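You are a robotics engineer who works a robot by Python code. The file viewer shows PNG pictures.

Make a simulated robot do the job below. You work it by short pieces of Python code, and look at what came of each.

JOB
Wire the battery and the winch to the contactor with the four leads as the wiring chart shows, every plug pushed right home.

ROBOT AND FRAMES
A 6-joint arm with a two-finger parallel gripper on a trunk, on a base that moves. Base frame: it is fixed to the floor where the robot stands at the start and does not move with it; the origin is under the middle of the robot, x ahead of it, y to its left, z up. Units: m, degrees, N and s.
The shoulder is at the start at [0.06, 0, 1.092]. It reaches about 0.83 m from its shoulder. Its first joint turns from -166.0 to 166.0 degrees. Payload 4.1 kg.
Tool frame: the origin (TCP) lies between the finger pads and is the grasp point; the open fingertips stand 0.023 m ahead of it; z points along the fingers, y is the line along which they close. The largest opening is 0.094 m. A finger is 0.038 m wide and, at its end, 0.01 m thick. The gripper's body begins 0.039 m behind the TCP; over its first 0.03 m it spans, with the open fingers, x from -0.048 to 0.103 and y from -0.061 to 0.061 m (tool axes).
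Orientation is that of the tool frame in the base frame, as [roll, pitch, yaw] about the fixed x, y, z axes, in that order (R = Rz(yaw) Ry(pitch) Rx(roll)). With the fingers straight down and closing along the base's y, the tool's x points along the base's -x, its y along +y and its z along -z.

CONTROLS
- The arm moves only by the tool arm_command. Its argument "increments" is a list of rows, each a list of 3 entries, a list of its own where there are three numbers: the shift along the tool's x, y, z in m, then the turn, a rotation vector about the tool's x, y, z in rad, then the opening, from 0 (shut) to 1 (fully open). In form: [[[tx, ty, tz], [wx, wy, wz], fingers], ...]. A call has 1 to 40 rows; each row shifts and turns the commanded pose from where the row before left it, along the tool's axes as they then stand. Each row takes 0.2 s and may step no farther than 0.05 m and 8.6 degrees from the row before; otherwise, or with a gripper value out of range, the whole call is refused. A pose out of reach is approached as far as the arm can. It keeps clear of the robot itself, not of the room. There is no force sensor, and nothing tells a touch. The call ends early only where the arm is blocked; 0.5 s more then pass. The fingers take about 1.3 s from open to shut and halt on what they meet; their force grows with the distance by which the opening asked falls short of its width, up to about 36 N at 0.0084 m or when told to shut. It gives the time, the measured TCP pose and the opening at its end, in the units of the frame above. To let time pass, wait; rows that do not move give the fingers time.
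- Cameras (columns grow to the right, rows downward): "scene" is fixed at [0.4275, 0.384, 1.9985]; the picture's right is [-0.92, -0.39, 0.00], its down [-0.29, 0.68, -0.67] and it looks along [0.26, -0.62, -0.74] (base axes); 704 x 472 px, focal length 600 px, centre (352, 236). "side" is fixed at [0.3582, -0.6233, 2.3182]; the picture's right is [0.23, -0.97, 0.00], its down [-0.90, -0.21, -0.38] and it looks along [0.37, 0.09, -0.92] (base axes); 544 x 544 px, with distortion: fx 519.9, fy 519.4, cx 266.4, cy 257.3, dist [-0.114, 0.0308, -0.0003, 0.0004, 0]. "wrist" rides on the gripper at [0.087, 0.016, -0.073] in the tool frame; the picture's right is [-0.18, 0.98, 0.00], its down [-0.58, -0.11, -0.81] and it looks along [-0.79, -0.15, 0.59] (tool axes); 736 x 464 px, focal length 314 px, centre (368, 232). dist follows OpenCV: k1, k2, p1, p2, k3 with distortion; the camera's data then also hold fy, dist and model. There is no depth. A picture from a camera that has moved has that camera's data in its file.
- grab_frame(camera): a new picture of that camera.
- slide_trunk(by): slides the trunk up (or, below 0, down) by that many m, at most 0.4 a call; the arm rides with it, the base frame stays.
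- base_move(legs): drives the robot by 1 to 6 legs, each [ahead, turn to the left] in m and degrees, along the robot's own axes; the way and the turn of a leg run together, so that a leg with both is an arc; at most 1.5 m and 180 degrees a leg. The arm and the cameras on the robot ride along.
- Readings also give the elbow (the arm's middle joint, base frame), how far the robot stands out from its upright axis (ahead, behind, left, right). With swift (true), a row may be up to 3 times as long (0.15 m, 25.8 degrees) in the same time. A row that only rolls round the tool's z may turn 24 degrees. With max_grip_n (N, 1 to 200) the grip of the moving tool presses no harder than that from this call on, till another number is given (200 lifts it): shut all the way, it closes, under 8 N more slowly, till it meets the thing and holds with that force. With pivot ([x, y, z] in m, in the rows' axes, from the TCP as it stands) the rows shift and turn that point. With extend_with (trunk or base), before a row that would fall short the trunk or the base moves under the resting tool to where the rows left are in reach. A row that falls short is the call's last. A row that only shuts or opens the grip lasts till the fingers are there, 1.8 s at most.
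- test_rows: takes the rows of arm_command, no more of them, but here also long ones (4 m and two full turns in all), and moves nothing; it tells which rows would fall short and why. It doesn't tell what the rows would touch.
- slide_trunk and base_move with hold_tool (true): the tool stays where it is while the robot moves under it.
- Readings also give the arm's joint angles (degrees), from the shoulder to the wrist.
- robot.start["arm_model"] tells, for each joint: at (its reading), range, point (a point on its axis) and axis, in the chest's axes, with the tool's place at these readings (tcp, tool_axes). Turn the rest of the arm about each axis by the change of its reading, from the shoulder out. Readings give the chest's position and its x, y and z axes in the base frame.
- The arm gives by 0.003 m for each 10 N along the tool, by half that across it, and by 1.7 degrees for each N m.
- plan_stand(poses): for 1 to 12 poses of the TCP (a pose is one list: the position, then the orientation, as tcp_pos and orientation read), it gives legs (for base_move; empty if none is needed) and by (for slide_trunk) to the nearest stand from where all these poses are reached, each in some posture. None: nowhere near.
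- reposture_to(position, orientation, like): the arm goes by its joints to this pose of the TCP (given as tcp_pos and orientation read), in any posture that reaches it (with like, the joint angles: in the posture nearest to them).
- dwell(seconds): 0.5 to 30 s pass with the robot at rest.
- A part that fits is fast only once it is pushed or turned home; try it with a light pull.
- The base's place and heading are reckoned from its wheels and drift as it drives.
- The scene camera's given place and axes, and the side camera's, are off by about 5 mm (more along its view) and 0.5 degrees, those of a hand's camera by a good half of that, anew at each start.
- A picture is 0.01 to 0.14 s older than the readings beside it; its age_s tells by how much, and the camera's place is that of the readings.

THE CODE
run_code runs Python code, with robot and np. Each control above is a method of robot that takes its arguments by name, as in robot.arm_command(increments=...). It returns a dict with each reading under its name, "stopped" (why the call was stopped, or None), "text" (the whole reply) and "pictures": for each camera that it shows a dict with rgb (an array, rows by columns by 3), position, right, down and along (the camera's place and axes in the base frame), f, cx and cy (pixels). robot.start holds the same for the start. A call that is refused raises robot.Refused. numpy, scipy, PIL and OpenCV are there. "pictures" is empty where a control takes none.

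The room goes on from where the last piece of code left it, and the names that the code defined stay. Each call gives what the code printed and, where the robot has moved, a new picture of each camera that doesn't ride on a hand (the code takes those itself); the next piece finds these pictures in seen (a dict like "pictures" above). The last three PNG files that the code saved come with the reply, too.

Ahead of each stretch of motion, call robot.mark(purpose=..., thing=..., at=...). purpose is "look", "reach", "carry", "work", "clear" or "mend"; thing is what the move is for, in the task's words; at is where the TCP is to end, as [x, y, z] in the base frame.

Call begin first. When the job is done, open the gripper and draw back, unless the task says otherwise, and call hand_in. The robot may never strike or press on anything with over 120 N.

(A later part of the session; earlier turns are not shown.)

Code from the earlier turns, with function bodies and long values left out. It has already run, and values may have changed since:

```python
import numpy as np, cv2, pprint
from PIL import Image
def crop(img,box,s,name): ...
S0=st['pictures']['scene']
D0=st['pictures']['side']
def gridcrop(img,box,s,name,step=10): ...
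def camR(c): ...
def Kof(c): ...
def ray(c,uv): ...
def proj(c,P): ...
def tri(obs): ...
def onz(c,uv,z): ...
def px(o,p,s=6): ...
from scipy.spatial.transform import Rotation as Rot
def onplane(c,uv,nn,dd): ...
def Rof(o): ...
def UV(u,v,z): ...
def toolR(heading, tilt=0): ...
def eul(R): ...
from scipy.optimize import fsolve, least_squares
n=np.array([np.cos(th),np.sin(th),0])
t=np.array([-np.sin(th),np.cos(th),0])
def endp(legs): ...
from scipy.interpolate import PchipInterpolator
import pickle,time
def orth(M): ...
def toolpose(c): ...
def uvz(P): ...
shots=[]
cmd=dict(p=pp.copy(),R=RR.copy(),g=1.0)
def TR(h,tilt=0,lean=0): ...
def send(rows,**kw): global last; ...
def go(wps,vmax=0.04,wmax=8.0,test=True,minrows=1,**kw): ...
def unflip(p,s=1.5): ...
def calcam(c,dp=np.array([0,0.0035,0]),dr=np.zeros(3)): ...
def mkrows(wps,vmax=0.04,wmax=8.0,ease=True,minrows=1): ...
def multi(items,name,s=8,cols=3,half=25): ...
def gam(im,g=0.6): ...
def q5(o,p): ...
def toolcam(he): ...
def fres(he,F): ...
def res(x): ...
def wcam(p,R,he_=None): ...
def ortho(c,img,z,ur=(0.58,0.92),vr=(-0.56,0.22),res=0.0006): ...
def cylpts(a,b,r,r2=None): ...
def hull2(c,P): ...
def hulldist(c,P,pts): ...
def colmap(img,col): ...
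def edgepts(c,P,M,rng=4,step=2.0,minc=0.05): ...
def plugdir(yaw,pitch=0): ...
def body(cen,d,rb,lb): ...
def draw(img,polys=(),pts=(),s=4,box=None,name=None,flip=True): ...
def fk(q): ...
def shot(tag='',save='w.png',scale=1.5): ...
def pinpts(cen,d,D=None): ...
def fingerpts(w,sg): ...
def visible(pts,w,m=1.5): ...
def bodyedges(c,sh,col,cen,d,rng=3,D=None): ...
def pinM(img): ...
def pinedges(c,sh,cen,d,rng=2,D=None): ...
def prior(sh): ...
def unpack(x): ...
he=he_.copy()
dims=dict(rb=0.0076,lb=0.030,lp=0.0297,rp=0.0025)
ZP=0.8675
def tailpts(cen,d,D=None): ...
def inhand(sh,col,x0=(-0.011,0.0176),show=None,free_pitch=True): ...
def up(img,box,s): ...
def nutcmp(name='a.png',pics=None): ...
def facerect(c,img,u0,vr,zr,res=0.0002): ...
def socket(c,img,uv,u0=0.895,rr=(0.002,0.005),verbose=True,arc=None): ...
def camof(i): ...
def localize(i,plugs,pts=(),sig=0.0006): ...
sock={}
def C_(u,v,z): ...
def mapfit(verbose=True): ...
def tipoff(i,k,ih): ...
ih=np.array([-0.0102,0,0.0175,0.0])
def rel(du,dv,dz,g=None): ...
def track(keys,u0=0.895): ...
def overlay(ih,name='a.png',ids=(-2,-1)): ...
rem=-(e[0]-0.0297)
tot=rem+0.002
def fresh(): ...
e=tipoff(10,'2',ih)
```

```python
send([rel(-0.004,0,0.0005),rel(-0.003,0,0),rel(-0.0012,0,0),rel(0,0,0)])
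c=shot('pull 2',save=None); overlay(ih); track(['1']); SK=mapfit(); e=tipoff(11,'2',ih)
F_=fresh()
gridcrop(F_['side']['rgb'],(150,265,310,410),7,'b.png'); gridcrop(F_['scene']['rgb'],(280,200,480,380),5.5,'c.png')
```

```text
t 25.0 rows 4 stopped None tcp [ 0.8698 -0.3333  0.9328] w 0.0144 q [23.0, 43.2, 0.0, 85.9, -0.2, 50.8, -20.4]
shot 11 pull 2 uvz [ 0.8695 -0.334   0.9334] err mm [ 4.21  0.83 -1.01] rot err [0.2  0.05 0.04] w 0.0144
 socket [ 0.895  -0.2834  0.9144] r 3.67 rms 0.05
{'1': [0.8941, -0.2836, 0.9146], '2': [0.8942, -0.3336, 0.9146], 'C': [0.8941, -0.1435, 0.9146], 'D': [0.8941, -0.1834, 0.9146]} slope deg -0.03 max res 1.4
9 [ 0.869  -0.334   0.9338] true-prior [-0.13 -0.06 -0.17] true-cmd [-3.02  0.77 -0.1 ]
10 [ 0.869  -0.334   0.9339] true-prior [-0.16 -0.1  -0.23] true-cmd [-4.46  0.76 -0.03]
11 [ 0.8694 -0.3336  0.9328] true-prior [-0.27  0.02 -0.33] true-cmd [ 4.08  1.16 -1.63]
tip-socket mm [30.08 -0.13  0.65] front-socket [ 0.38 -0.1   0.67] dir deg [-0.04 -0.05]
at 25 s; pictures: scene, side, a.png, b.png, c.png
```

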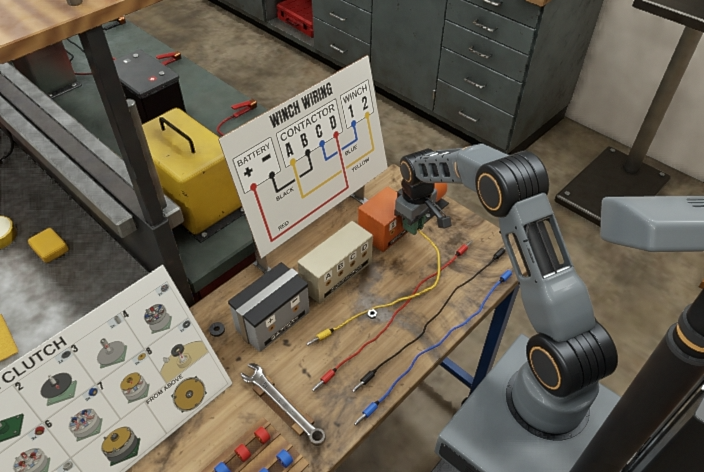

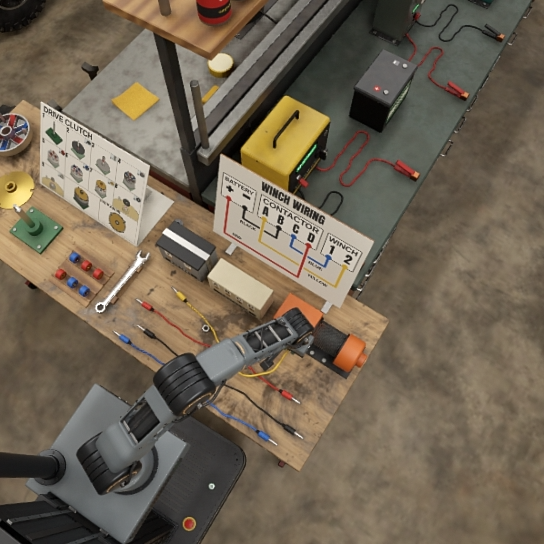

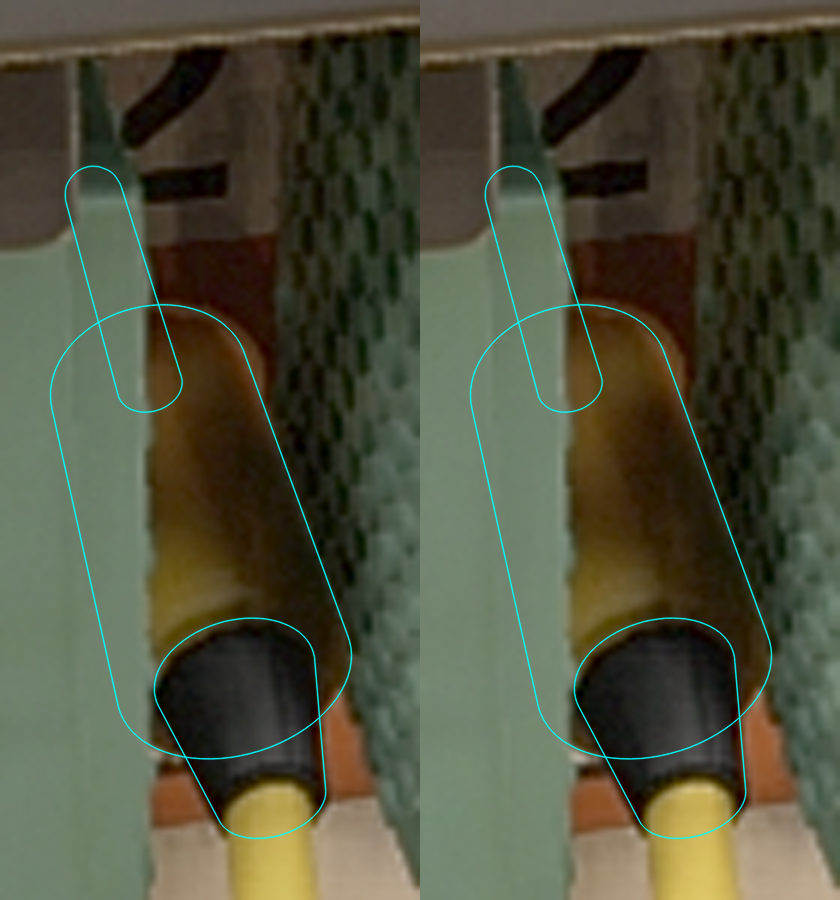

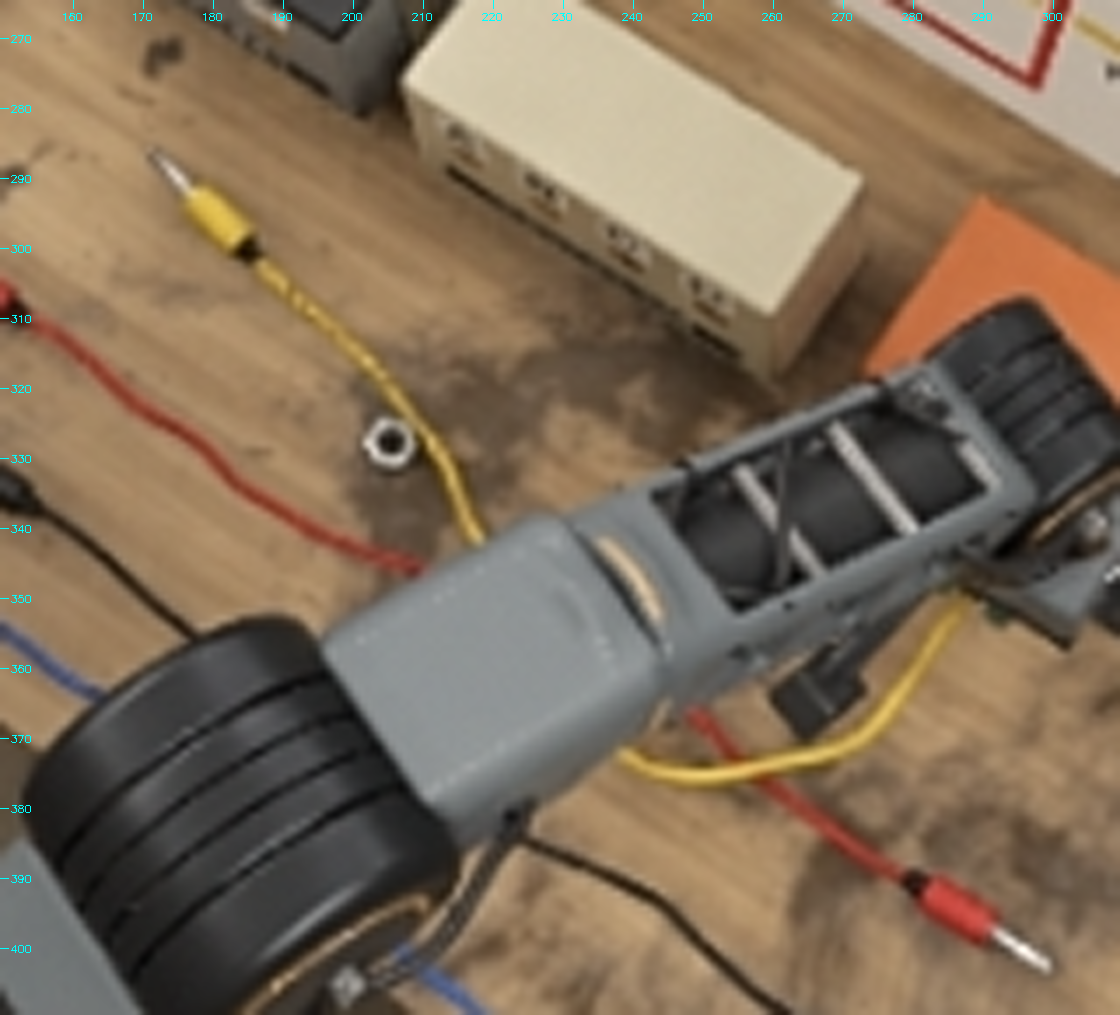

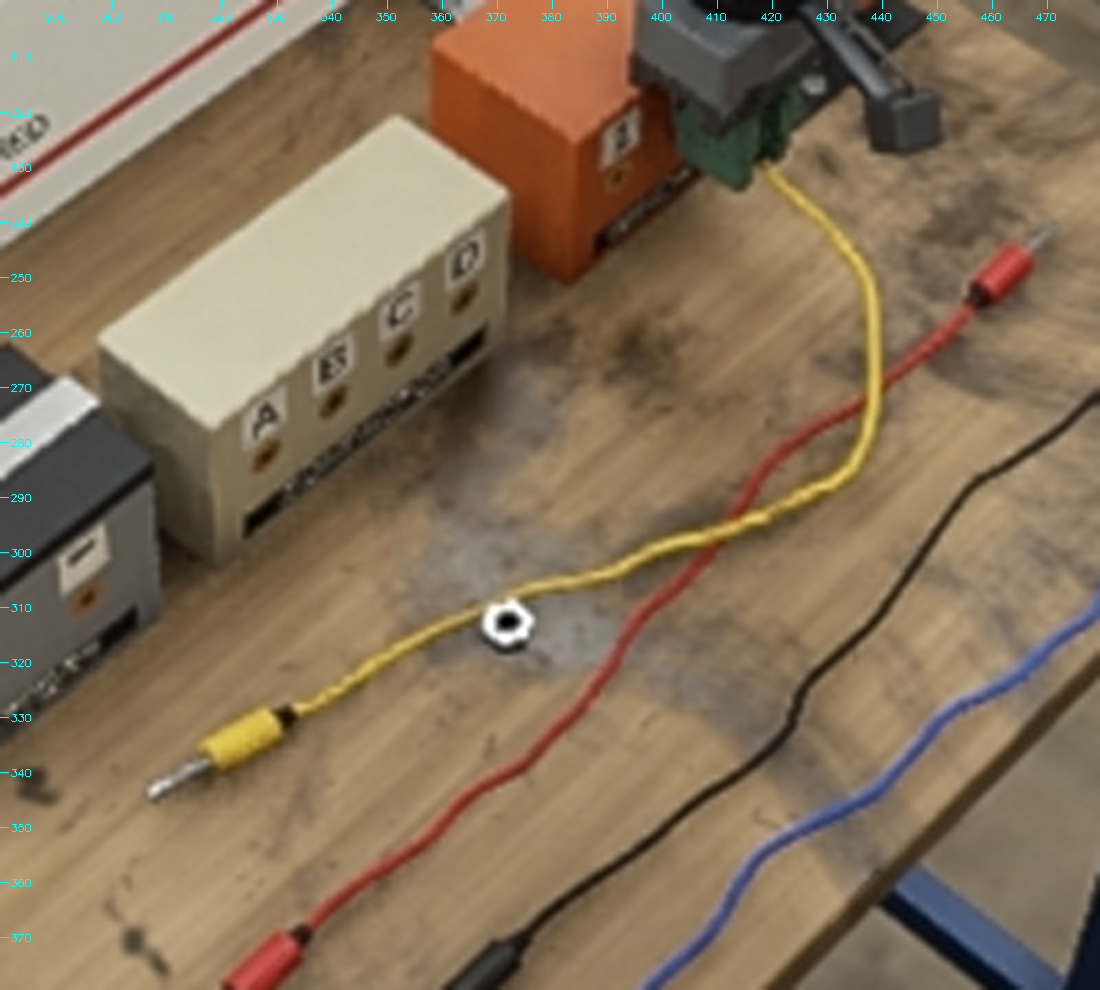

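```python
FO=np.array([0.009,0.0055,0.001])
def fx(a,b,pics=None):
    pics=pics or F_; P,e=tri([(pics['scene'],a),(pics['side'],b)]); return uvz(P)+FO
yc=fx(px((280,200),(243,738),5.5),px((150,265),(217,220),7)); yt=fx(px((280,200),(150,794),5.5),px((150,265),(151,151),7))
print(yc, yt, np.degrees(np.arctan2(*(yt-yc)[[1,0]])))
robot.mark(purpose='clear',thing='yellow plug in winch socket 2',at=UV(0.858,-0.333,0.975).round(3).tolist())
send([rel(0.002,0,0,0.0),rel(0,0,0,0.30)])
robot.mark(purpose='reach',thing='yellow lead, left plug',at=UV(yc[0],yc[1]-0.01,0.885).round(3).tolist())
go([(C_(0.862,-0.333,0.968),TR(0),0.30),(C_(0.835,-0.27,0.99),TR(8),0.7),(C_(0.805,-0.13,0.99),TR(28),0.7)])
c=shot('way to yL')
```

```text
[0.82502863 0.02129831 0.86968262] [0.834523   0.06419763 0.86710967] 77.52059194470844
t 25.9 rows 2 stopped None tcp [ 0.8683 -0.3337  0.9333] w 0.0286 q [23.0, 43.2, 0.0, 85.9, -0.2, 50.9, -20.3]
test: every row is in reach
t 28.0 rows 8 stopped None tcp [ 0.8026 -0.1332  0.9909] w 0.0656 q [0.0, 22.3, 0.0, 109.9, -0.4, 47.9, -25.1]
shot 12 way to yL uvz [ 0.802  -0.1311  0.9911] err mm [-0.56 -0.13 -0.83] rot err [0.2  0.19 0.07] w 0.0656
at 28 s; pictures: scene, side, w.png
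```

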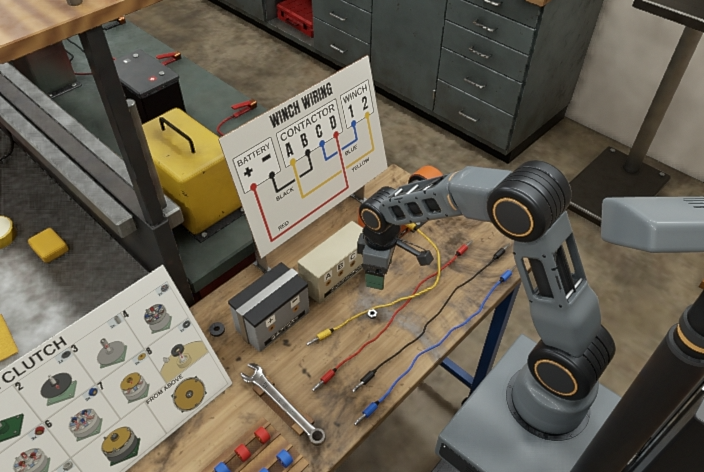

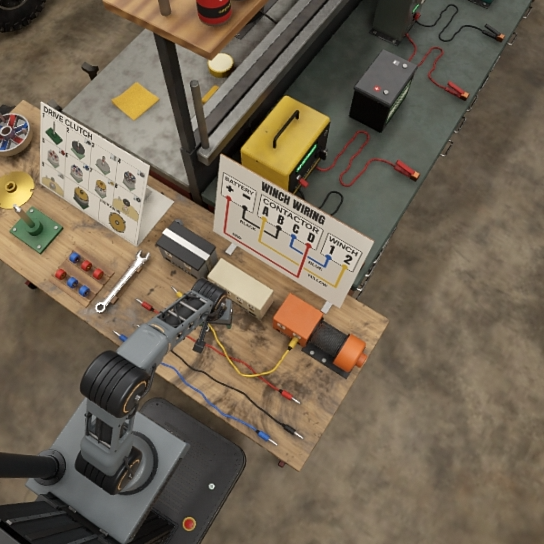

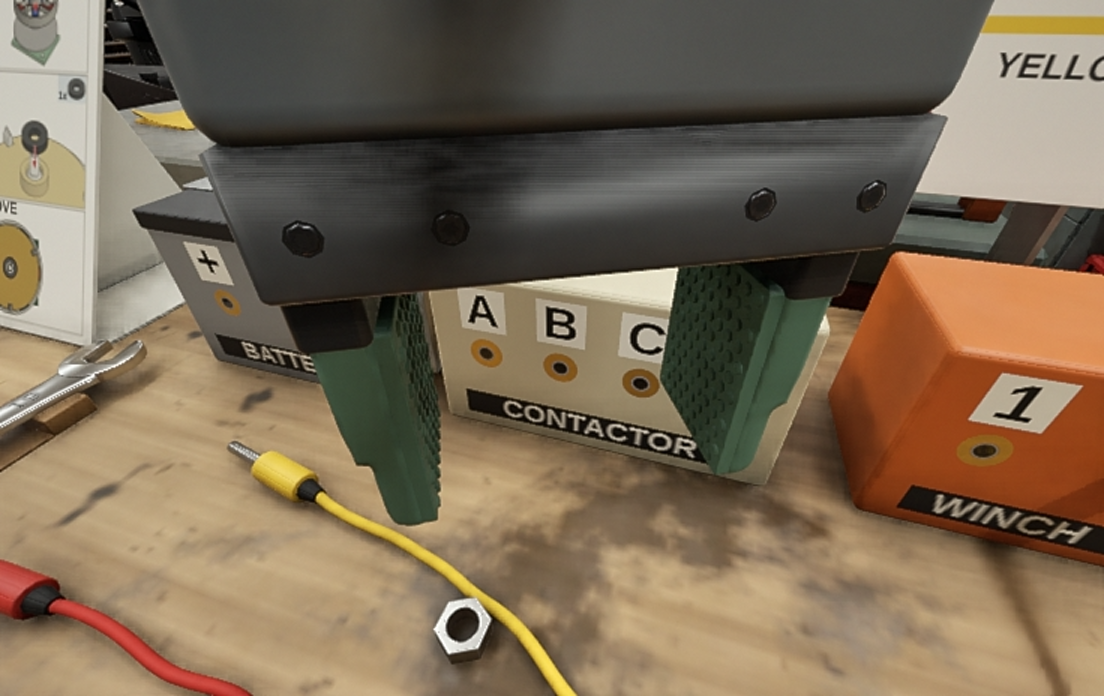

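```python
c12=camof(12)
for k,uv in {'A':(486,353),'B':(560,367),'C':(640,383),'1':(984,450),'+':(227,302)}.items(): sock[12,k]=socket(c12,shots[12]['rgb'],unflip(uv))
SK=mapfit()
def fitplug(i,col,x0,show=None,zfix=True,pin=True):
    sh=shots[i]; c=camof(i); x=np.array(x0,float)
    for it in range(4):
        e=bodyedges(c,sh,col,UV(*x[:3]),plugdir(x[3]),(7,4,2,2)[it]); ep=pinedges(c,sh,UV(*x[:3]),plugdir(x[3]),2) if it>=2 and pin else np.zeros((0,2))
        def f(x):
            r_=[hulldist(c,body(UV(*x[:3]),plugdir(x[3]),dims['rb'],dims['lb']),e)/0.8,[(x[2]-x0[2])/0.00002]]
            if len(ep): r_.append(hulldist(c,pinpts(UV(*x[:3]),plugdir(x[3])),ep)/1.2)
            return np.concatenate(r_)
        s=least_squares(f,x,x_scale=1e-3,loss='soft_l1'); x=s.x
    cen=UV(*x[:3]); P=sh.get('true',prior(sh)); dT=sh['R'].T@plugdir(x[3])
    print('plug',x[:3].round(4),'yaw',np.degrees(x[3]).round(2),'in tool',(1000*sh['R'].T@(cen-P)).round(2),'yaw in tool',np.degrees(np.arctan2(dT[1],-dT[0])).round(2),'med',np.median(abs(s.fun)).round(2))
    if show:
        u_=proj(c,cen).astype(int); box=(max(0,u_[0]-70),max(0,u_[1]-70),min(736,u_[0]+70),min(464,u_[1]+70))
        draw(sh['rgb'],[hull2(c,g_)[0] for g_ in (body(cen,plugdir(x[3]),dims['rb'],dims['lb']),pinpts(cen,plugdir(x[3])),tailpts(cen,plugdir(x[3])))],np.r_[e,ep],6,box,show)
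    return x
P=uvz(onz(camof(12),unflip((283,475)),ZP)); yL=fitplug(12,'y',[P[0],P[1],ZP,np.radians(78)],'a.png')
print('nut',uvz(onz(camof(12),unflip((463,625)),0.869)))
im,us,vs=ortho(camof(12),shots[12]['rgb'],0.869,ur=(0.75,0.83),vr=(-0.14,-0.05),res=0.00015); Image.fromarray(im).save('b.png')
F_=fresh(); gridcrop(F_['side']['rgb'],(190,300,330,410),8,'c.png')
```

```text
socket [ 0.895  -0.0635  0.9134] r 3.56 rms 0.14
 socket [ 0.895  -0.1039  0.9133] r 3.47 rms 0.1
 socket [ 0.895  -0.1442  0.9134] r 3.49 rms 0.15
 socket [ 0.895  -0.2855  0.9134] r 3.61 rms 0.11
 socket [0.895  0.1076 0.9132] r 3.51 rms 0.28
{'+': [0.8934, 0.105, 0.915], '1': [0.8936, -0.2838, 0.915], '2': [0.8936, -0.3337, 0.915], 'A': [0.8935, -0.064, 0.915], 'B': [0.8935, -0.104, 0.915], 'C': [0.8935, -0.144, 0.915], 'D': [0.8935, -0.1839, 0.915]} slope deg -0.02 max res 1.2
10 [ 0.869  -0.3341  0.9338] true-prior [-0.2  -0.12 -0.28] true-cmd [-4.5   0.74 -0.09]
11 [ 0.8693 -0.3337  0.9327] true-prior [-0.31 -0.01 -0.38] true-cmd [ 4.04  1.13 -1.68]
12 [ 0.8027 -0.1318  0.991 ] true-prior [0.37 0.38 0.04] true-cmd [ 0.07 -0.8  -0.87]
plug [0.8246 0.0211 0.8675] yaw 78.4 in tool [-91.4  125.2  122.79] yaw in tool 50.47 med 0.72
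nut [ 0.7864162 -0.0973401  0.869    ]
at 28 s; pictures: a.png, b.png, c.png
```

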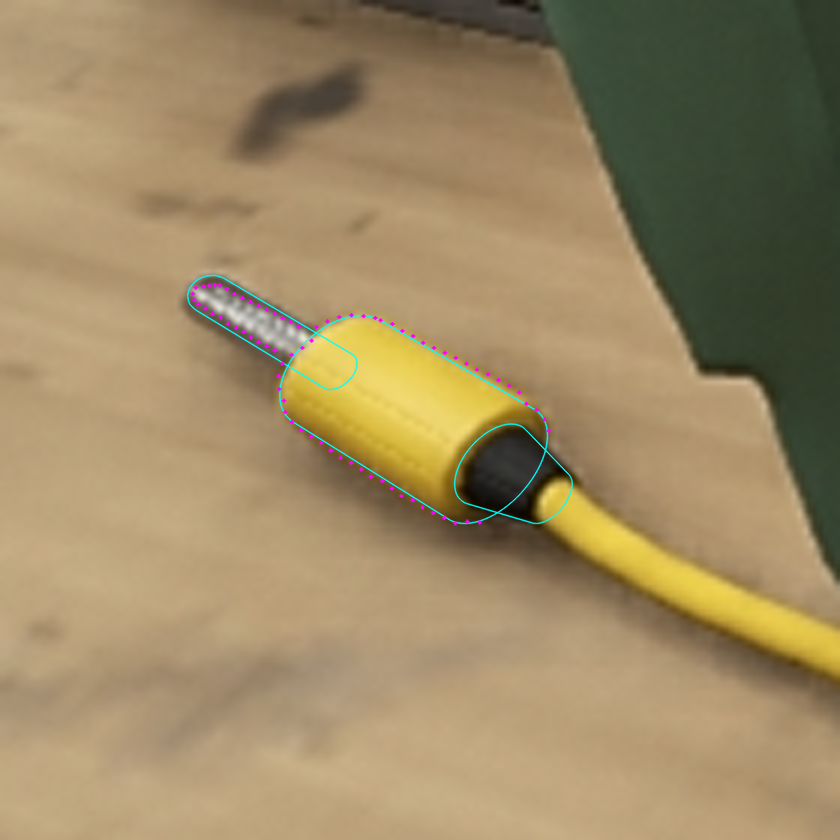

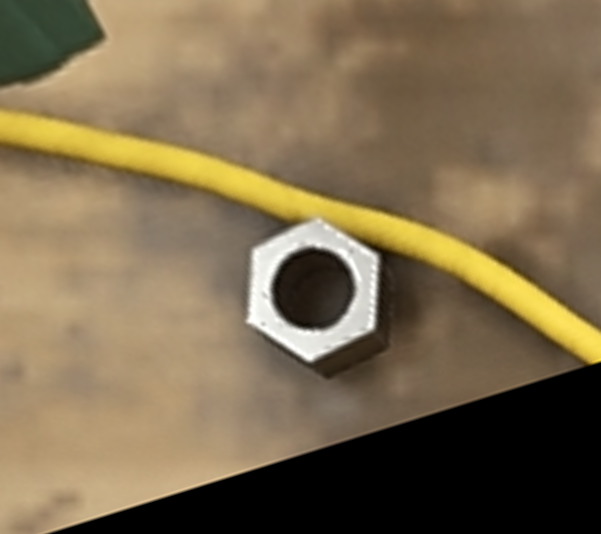

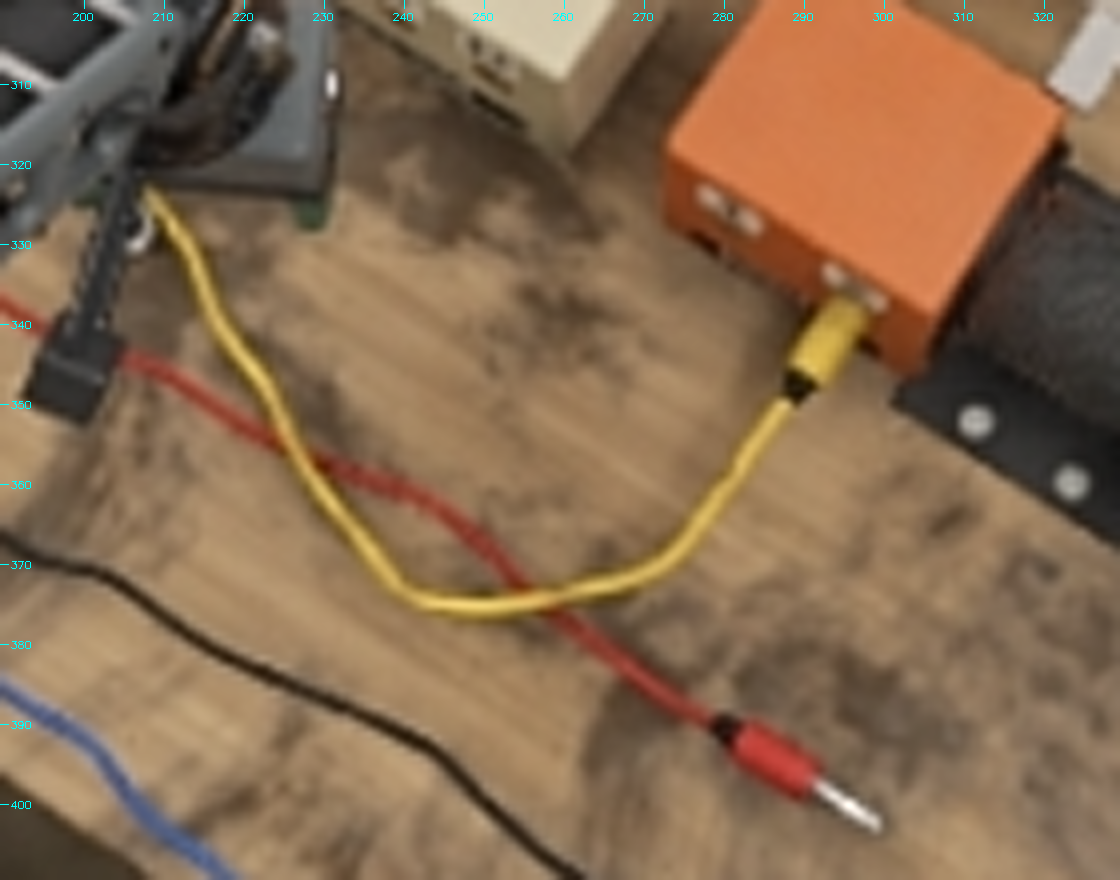

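```python
DC=np.array([0.0008,-0.0003,-0.0015])
def pregrasp(x,back=0.0105,dz=0.0266):
    d=uvz(plugdir(x[3])); P=np.array(x[:3])-back*d+[0,0,dz]; return P,np.degrees(x[3]),d
P,h,d=pregrasp(yL)
go([(C_(*(P-0.02*d+[0,0,0.055])),TR(h-4),0.42),(C_(*(P+[0,0,0.018])),TR(h),0.42),(C_(*P),TR(h),0.42)],vmax=0.035)
c=shot('round yL'); yL2=fitplug(13,'y',yL,'a.png')
```

```text
test: every row is in reach
t 30.3 rows 9 stopped None tcp [0.8233 0.0127 0.8962] w 0.0395 q [-17.6, 40.2, 0.0, 99.6, -0.1, 40.2, -58.4]
shot 13 round yL uvz [0.8219 0.0126 0.8966] err mm [0.19 1.58 0.98] rot err [ 0.04 -0.04 -0.1 ] w 0.0395
plug [0.8243 0.0195 0.8675] yaw 78.56 in tool [-7.02 -0.28 28.89] yaw in tool 0.07 med 0.53
at 30 s; pictures: scene, side, w.png, a.png
```

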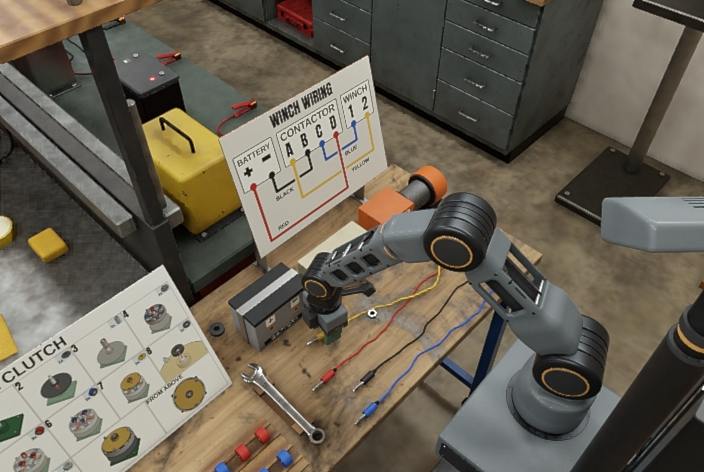

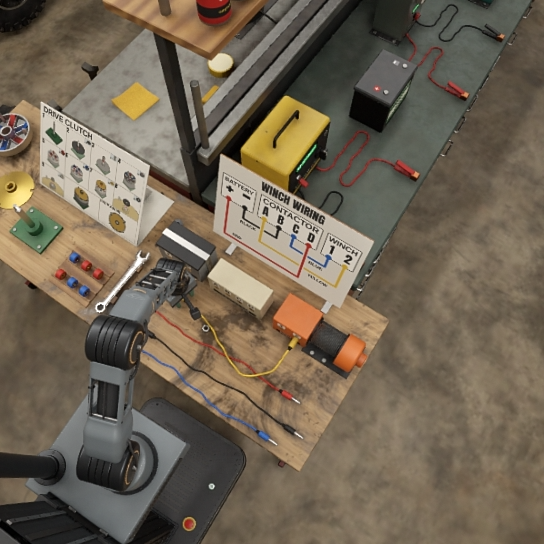

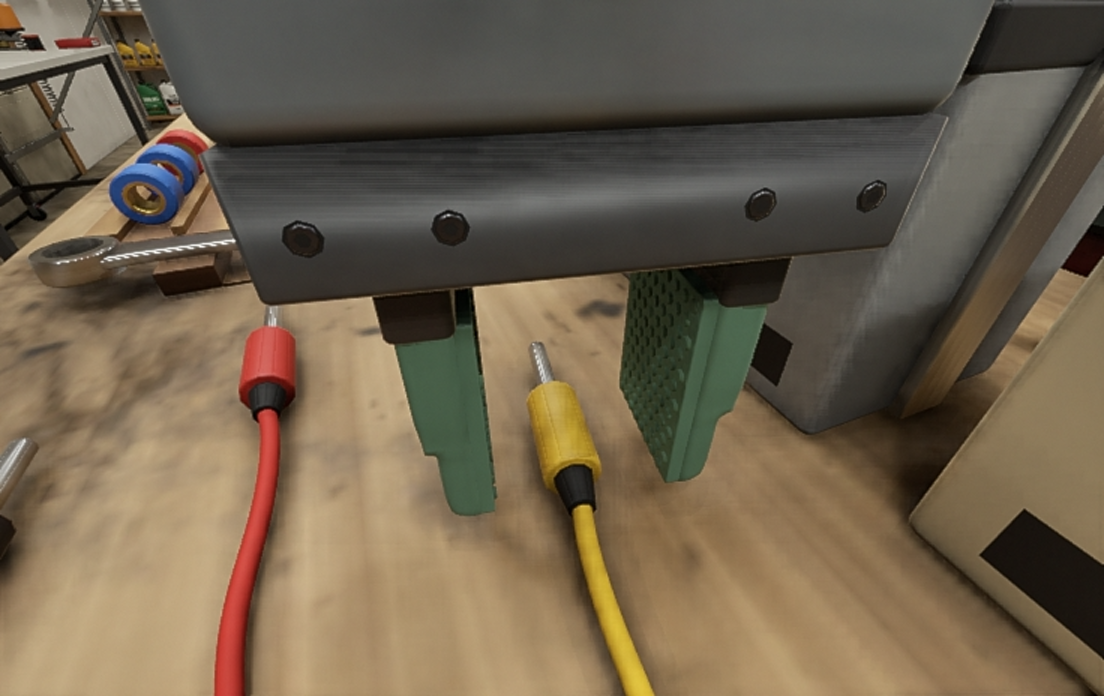

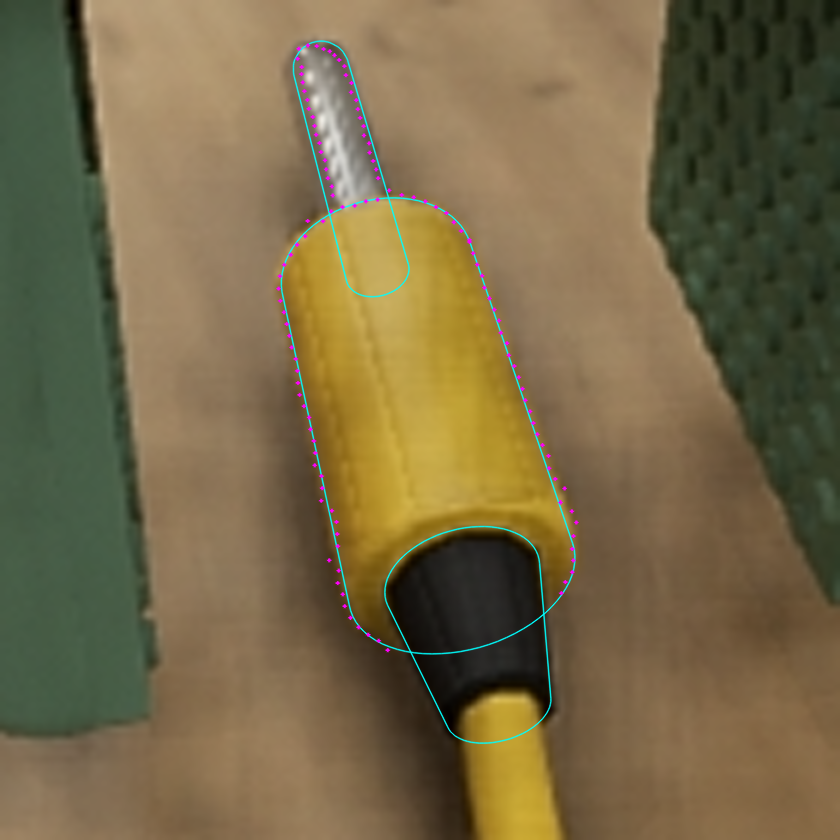

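```python
def corner(img,uv,w=3):
    g_=cv2.cvtColor(img,cv2.COLOR_RGB2GRAY).astype(np.float32); p=np.array([[uv]],np.float32)
    return cv2.cornerSubPix(g_,p,(w,w),(-1,-1),(cv2.TERM_CRITERIA_EPS+cv2.TERM_CRITERIA_COUNT,40,0.001)).ravel().astype(float)
Image.fromarray(facerect(camof(12),shots[12]['rgb'],0.8945,(-0.12,0.16),(0.85,0.96),0.00025)).save('a.png')
Image.fromarray(facerect(camof(13),shots[13]['rgb'],0.8945,(-0.12,0.16),(0.85,0.96),0.00025)).save('b.png')
lab={}
for k,a,b in [('ctl',(469,389),(1025,510)),('cbl',(467,410),(980,556))]:
    ua,ub=corner(shots[12]['rgb'],unflip(a)),corner(shots[13]['rgb'],unflip(b))
    lab[k]=(uvz(onplane(camof(12),ua,n,0.8945)),ub); print(k,lab[k][0].round(4),uvz(onplane(camof(13),ub,n,0.8945)).round(4))
localize(13,[('y',yL)],list(lab.values()),sig=0.001); yL2=fitplug(13,'y',yL)
```

```text
ctl [ 0.8945 -0.0491  0.8861] [ 0.8945 -0.0499  0.8865]
cbl [ 0.8945 -0.0489  0.8699] [ 0.8945 -0.0499  0.8696]
13 true [0.8228 0.0137 0.8965] true-cam [ 0.89  1.07 -0.13] true-tcp [-0.54  0.99  0.25] true-cmd [1.08 2.65 0.85]
plug [0.8245 0.0207 0.8675] yaw 78.59 in tool [-7.14 -0.29 28.95] yaw in tool 0.09 med 0.52
at 30 s; pictures: a.png, b.png
```

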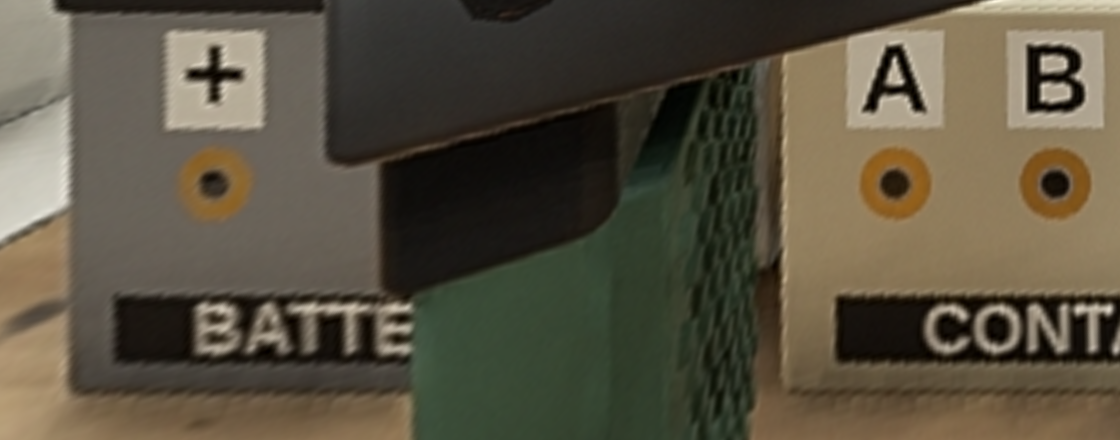

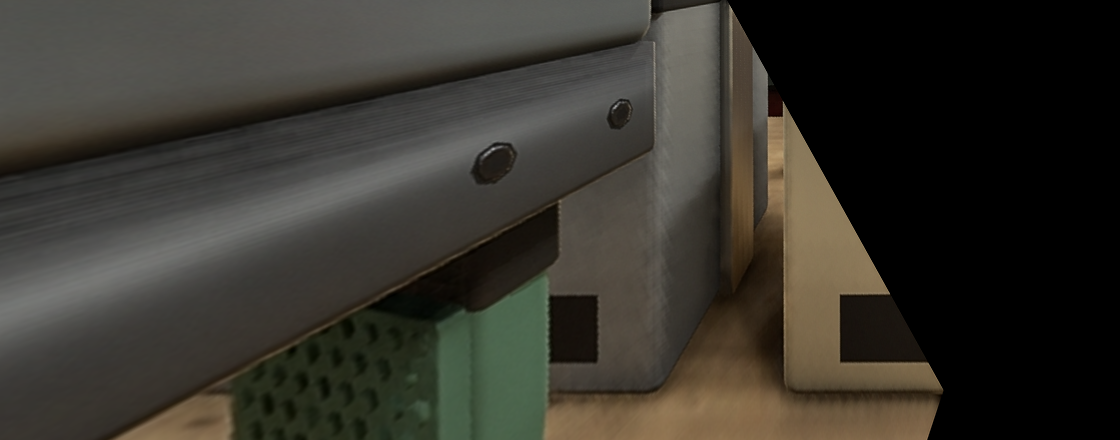

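```python
def finalgrip(x,i,want=(-0.0103,0.0177)):
    sh=shots[i]; P=sh.get('true',prior(sh)); pt=sh['R'].T@(UV(*x[:3])-P); dT=sh['R'].T@plugdir(x[3]); yaw=np.arctan2(-dT[1],-dT[0])
    dv=np.array([pt[0]-want[0],pt[1],pt[2]-want[1]]); g0=cmd['g']; print('final shift',(dv*1000).round(2),'yaw',np.degrees(yaw).round(2))
    if abs(yaw)<np.radians(0.7): yaw=0
    a=dv*[0.8,0.8,0.62]; b=Rot.from_rotvec([0,0,-yaw]).apply(dv-a)
    send([[a.tolist(),[0,0,float(yaw)],g0],[b.tolist(),[0,0,0],g0],[[0,0,0],[0,0,0],0.0]])
finalgrip(yL2,13)
c=shot('gripped yL'); overlay(ih,ids=(5,14))
import shutil,importlib; print(shutil.which('gcc'),[m for m in ('numba','matplotlib') if importlib.util.find_spec(m)])
```

```text
final shift [ 3.16 -0.29 11.25] yaw -0.09
t 31.9 rows 3 stopped None tcp [0.8218 0.0094 0.8833] w 0.0146 q [-17.2, 41.6, 0.0, 100.0, -0.1, 38.4, -58.8]
shot 14 gripped yL uvz [0.8208 0.0086 0.8842] err mm [-0.53  0.7  -0.19] rot err [ 0.12 -0.01 -0.07] w 0.0146
None []
at 32 s; pictures: scene, side, w.png, a.png
```

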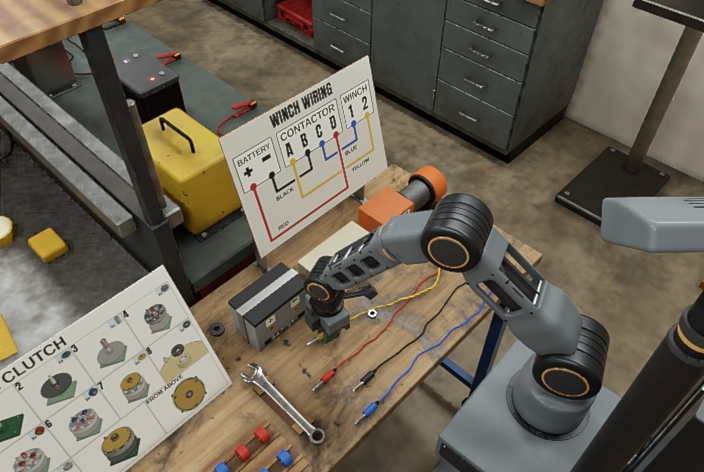

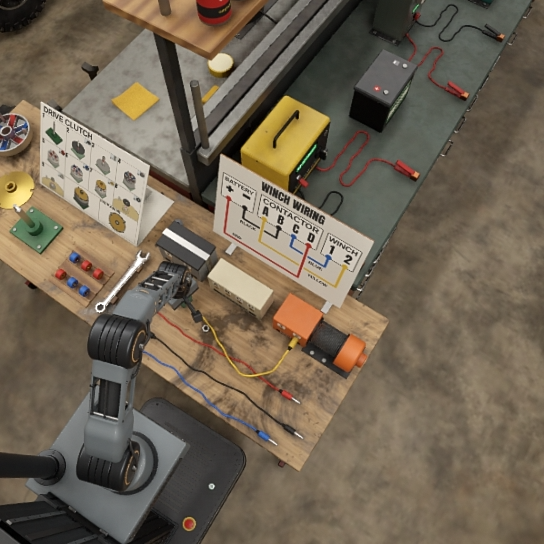

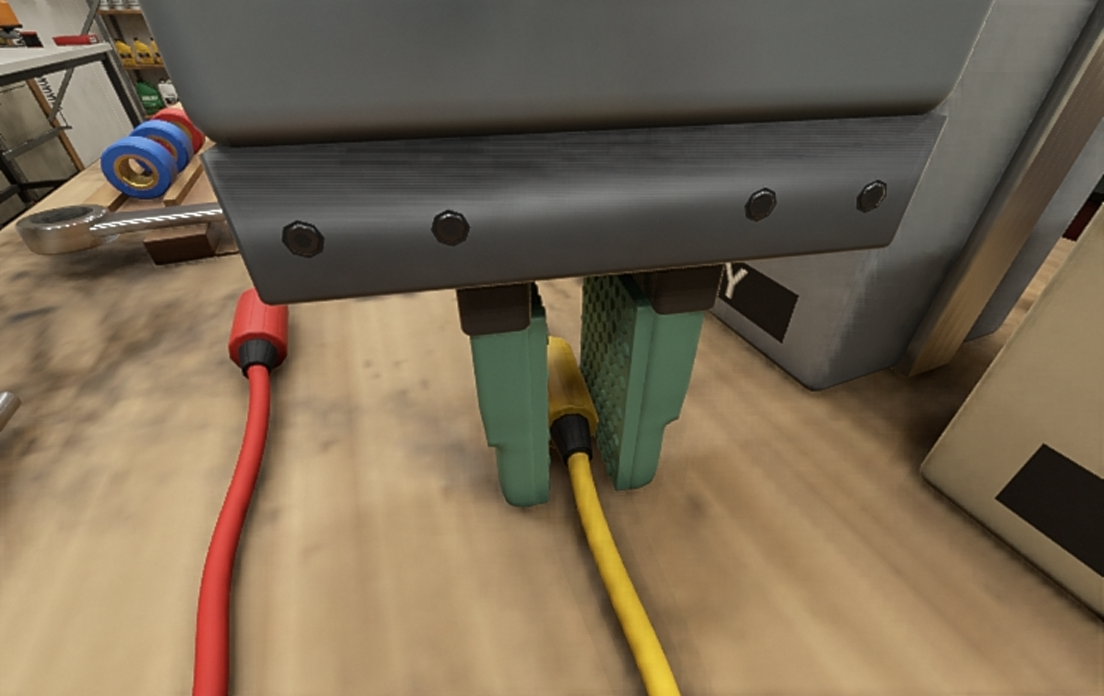

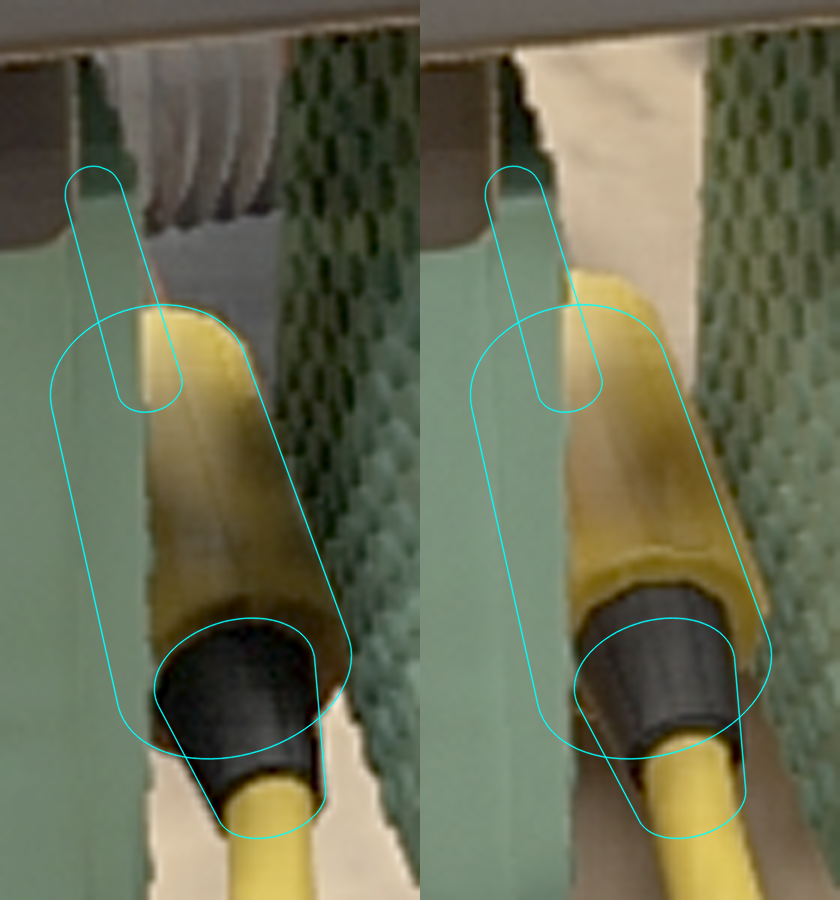

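```python
pts14=[(lab['ctl'][0],corner(shots[14]['rgb'],unflip((1044,444)))),(lab['cbl'][0],corner(shots[14]['rgb'],unflip((996,497))))]
localize(14,[],pts14,sig=0.0007)
pt=shots[14]['R'].T@(UV(*yL2[:3])-shots[14]['true']); print('plug in tool',pt*1000)
def seatmarks(sh,col):
    # rows of three marks along the plug's top line in the wrist picture: front rim, cone start, cone end
    img=sh['rgb'].astype(float); tc=toolcam(he); out=[]
    return out
ih=np.array([pt[0],0,pt[2],0.]); overlay(ih,ids=(14,))
# lead shape by the two fixed cameras (state at 28 s)
sidepts=[px((190,300),p,8) for p in [(795,390),(765,435),(735,480),(700,530),(660,568),(600,588),(540,601),(470,606),(420,598),(385,565),(345,520),(305,465),(270,395),(225,335),(190,250)]]
scn=np.array([px((280,200),p,5.5) for p in [(745,150),(765,175),(815,210),(855,258),(873,300),(876,370),(868,430),(848,472),(800,498),(740,523),(660,548),(610,573),(520,590),(440,627),(375,665),(320,703),(290,715)]])
L=np.r_[0,np.cumsum(np.linalg.norm(np.diff(scn,axis=0),axis=1))]; scd=PchipInterpolator(L,scn)(np.linspace(0,L[-1],400))
for uv in sidepts[:9]:
    best=min(((abs(tri([(S0,a),(D0,uv)])[1][0]-0.0016),i) for i,a in enumerate(scd[:230])))
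    P=uvz(tri([(S0,scd[best[1]]),(D0,uv)])[0])+FO; print(P.round(3),best)
```

```text
14 true [0.8213 0.0089 0.8826] true-cam [ 0.48  0.32 -1.6 ] true-tcp [-0.49 -0.46 -0.74] true-cmd [-0.05  1.01 -1.79]
plug in tool [-12.14917802  -0.7732934   15.05774714]
[ 0.858 -0.333  0.914] (np.float64(0.00012404351216714388), 4)
[ 0.84  -0.332  0.909] (np.float64(0.0001476054908349019), 21)
[ 0.822 -0.332  0.909] (np.float64(0.000136578820972311), 36)
[ 0.802 -0.331  0.902] (np.float64(1.3213284052436287e-06), 55)
[ 0.809 -0.312  0.722] (np.float64(3.294604253915173e-06), 184)
[ 0.787 -0.299  0.757] (np.float64(3.686271027179963e-05), 176)
[ 0.755 -0.297  0.88 ] (np.float64(2.9985640729264518e-05), 111)
[ 0.743 -0.274  0.851] (np.float64(8.90594542676728e-08), 145)
[ 0.734 -0.261  0.877] (np.float64(0.0007097175954497695), 142)
at 32 s; pictures: a.png
```

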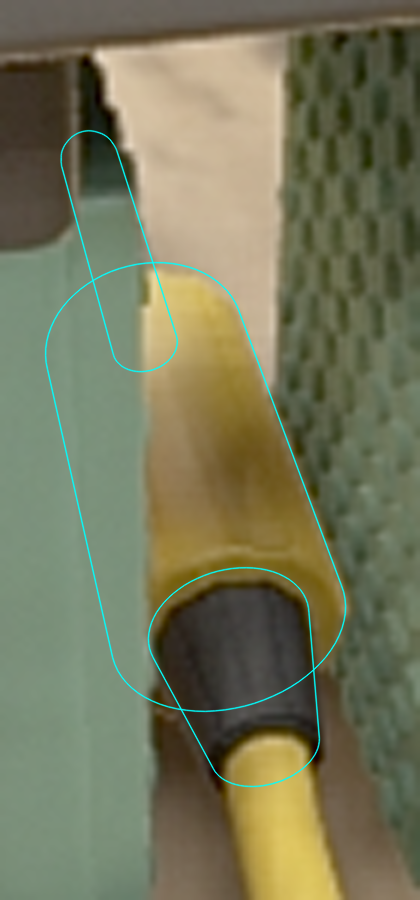

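```python
ZT=0.860; RL=0.0025; LLEAD=0.452
class Rod:
    # quasi-static lead in bench axes; nodes: [pinside, tail, ... , tail, pinside]; units: weight per metre = 1
    def __init__(s,X,lg=0.07,mu=0.6,wp=0.25):
        s.X=X.copy(); s.N=len(X); s.l=np.linalg.norm(np.diff(X,axis=0),axis=1); s.EI=lg**3; s.mu=mu
        s.w=np.r_[s.l,0]/2+np.r_[0,s.l]/2; s.w[[0,-1]]=wp*0.75; s.w[[1,-2]]+=wp*0.25
        s.h=np.full(s.N,ZT+RL); s.h[[0,1,-2,-1]]=ZP; s.fn=s.w.copy()
        D=np.zeros((s.N-2,s.N))
        for i in range(s.N-2):
            a,b=s.l[i],s.l[i+1]; m=min(a,b); D[i,i:i+3]=np.array([1/a,-1/a-1/b,1/b])/np.sqrt(m if 0<i<s.N-3 else m/2)
        s.B=s.EI*D.T@D
    def step(s,fix,iters=25):
        X0=s.X.copy(); X=X0.copy(); N=s.N; ks=2e4; kf=3e3; eps=2e-4
        for i,p in fix.items(): X[i]=p
        free=np.ones(N,bool); free[list(fix)]=False; fr=np.repeat(free,3); Bk=np.kron(s.B,np.eye(3))
        def E(X):
            d=np.linalg.norm(np.diff(X,axis=0),axis=1); m=np.linalg.norm((X-X0)[:,:2],axis=1)
            return 0.5*np.sum(X*(s.B@X))+0.5*ks*np.sum((d-s.l)**2)+s.w@X[:,2]+0.5*kf*np.sum(np.clip(s.h-X[:,2],0,None)**2)+s.mu*s.fn@np.sqrt(m*m+eps*eps)+0.01*np.sum((X-X0)**2)
        for it in range(iters):
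            G=s.B@X+0.02*(X-X0); Hs=Bk+0.02*np.eye(3*N); G[:,2]+=s.w
            dv=np.diff(X,axis=0); d=np.linalg.norm(dv,axis=1); e=dv/d[:,None]; T=ks*(d-s.l)
            G[:-1]-=T[:,None]*e; G[1:]+=T[:,None]*e
            for i in range(N-1):
                ee=np.outer(e[i],e[i]); K=ks*ee+max(T[i],0)/d[i]*(np.eye(3)-ee); a,b=slice(3*i,3*i+3),slice(3*i+3,3*i+6)
                Hs[a,a]+=K; Hs[b,b]+=K; Hs[a,b]-=K; Hs[b,a]-=K
            pen=np.clip(s.h-X[:,2],0,None); G[:,2]-=kf*pen; dg=np.zeros((N,3)); dg[:,2]=kf*(pen>0)
            m=(X-X0)[:,:2]; c_=s.mu*s.fn/np.sqrt((m*m).sum(1)+eps*eps); G[:,:2]+=c_[:,None]*m; dg[:,:2]=c_[:,None]
            Hs[np.diag_indices(3*N)]+=dg.ravel()
            dx=np.zeros(3*N); dx[fr]=-np.linalg.solve(Hs[np.ix_(fr,fr)],G.ravel()[fr]); dx=dx.reshape(N,3); a=1; e0=E(X)
            while E(X+a*dx)>e0 and a>1e-3: a/=2
            X=X+a*dx
            if it%5==4: s.fn=0.5*s.fn+0.5*np.minimum(kf*np.clip(s.h-X[:,2],0,None),1.0)
            if abs(dx).max()<2e-5 and it>10: break
        s.X=X
def mkrod(cL,hL,cR,hR,n_=20,**kw):
    dL=np.array([np.cos(np.radians(hL)),np.sin(np.radians(hL)),0]); dR=np.array([np.cos(np.radians(hR)),np.sin(np.radians(hR)),0])
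    a=np.array(cL)-0.025*dL; b=np.array(cR)-0.025*dR; s_=np.linspace(0,1,n_+1)[:,None]; X=a+(b-a)*s_; X[1:-1,2]=ZT+RL
    return Rod(np.r_[[np.array(cL)+0.015*dL],X,[np.array(cR)+0.015*dR]],**kw)
def ends(tcp,h,side,tilt=0):
    a=np.radians(tilt); d=np.array([np.cos(np.radians(h))*np.cos(a),np.sin(np.radians(h))*np.cos(a),np.sin(a)]); cen=np.array(tcp)+0.0103*d-[0,0,0.0177]
    return {0:cen+0.015*d,1:cen-0.025*d} if side=='L' else {-1:cen+0.015*d,-2:cen-0.025*d}
def simpath(rod,side,wps,other=None,ds=0.004):
    W=np.array([list(a)+[0]*(5-len(a)) for a in wps],float); s_=np.r_[0,np.cumsum(np.maximum(np.linalg.norm(np.diff(W[:,:3],axis=0),axis=1),abs(np.diff(W[:,3]))*0.005/8*8/1.6/2))]
    F=PchipInterpolator(s_,W); hist=[]
    for q in F(np.linspace(0,s_[-1],int(s_[-1]/ds)+2)):
        fix={k%rod.N:v for k,v in {**ends(q[:3],q[3],side,q[4]),**(other or {})}.items()}; rod.step(fix); hist.append(rod.X.copy())
    return hist
def dense(X): 
    s_=np.r_[0,np.cumsum(np.linalg.norm(np.diff(X,axis=0),axis=1))]; return np.stack([np.interp(np.arange(0,s_[-1],0.003),s_,X[:,k]) for k in range(3)],1)
def B2W(X): X=np.atleast_2d(X); return X[:,:1]*n+X[:,1:2]*t+X[:,2:]*np.array([0,0,1.])
def showrods(Xs,name,pics,cols=((0,255,255),(255,0,255),(0,255,0))):
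    outs=[]
    for k,box,s_ in (('scene',(270,190,520,430),3.2),('side',(95,235,330,475),3.2)):
        c=up(pics[k]['rgb'],box,s_).copy()
        for X,cl in zip(Xs,cols):
            uv=(proj(pics[k],B2W(X-FO))-box[:2]+0.5)*s_; cv2.polylines(c,[uv.astype(np.int32)],False,cl,1,cv2.LINE_AA)
        outs.append(c)
    Image.fromarray(np.hstack(outs)).save(name)
t0=time.time(); rods={}
for lg in (0.045,0.06,0.08):
    rod=mkrod([0.826,0.047,ZP],90,[0.825,-0.433,ZP],-90,lg=lg,wp=0.15)
    h_=simpath(rod,'R',[(0.825,-0.423,0.885,-90),(0.823,-0.421,0.912,-86),(0.805,-0.378,0.953,-8),(0.82,-0.34,0.936,-1),(0.833,-0.3335,0.932,0),(0.869,-0.3335,0.932,0)])
    rods[lg]=rod; print(lg,time.time()-t0,rod.X[0].round(3),rod.X[-8:,2].round(3))
showrods([r_.X for r_ in rods.values()],'a.png',F_)
```

```text
0.045 1.4328334331512451 [0.826 0.056 0.867] [0.862 0.862 0.868 0.881 0.895 0.908 0.914 0.914]
0.06 2.229764699935913 [0.826 0.055 0.867] [0.863 0.868 0.877 0.888 0.9   0.91  0.914 0.914]
0.08 3.1271250247955322 [0.827 0.051 0.867] [0.868 0.875 0.885 0.895 0.904 0.911 0.914 0.914]
at 32 s; pictures: a.png
```

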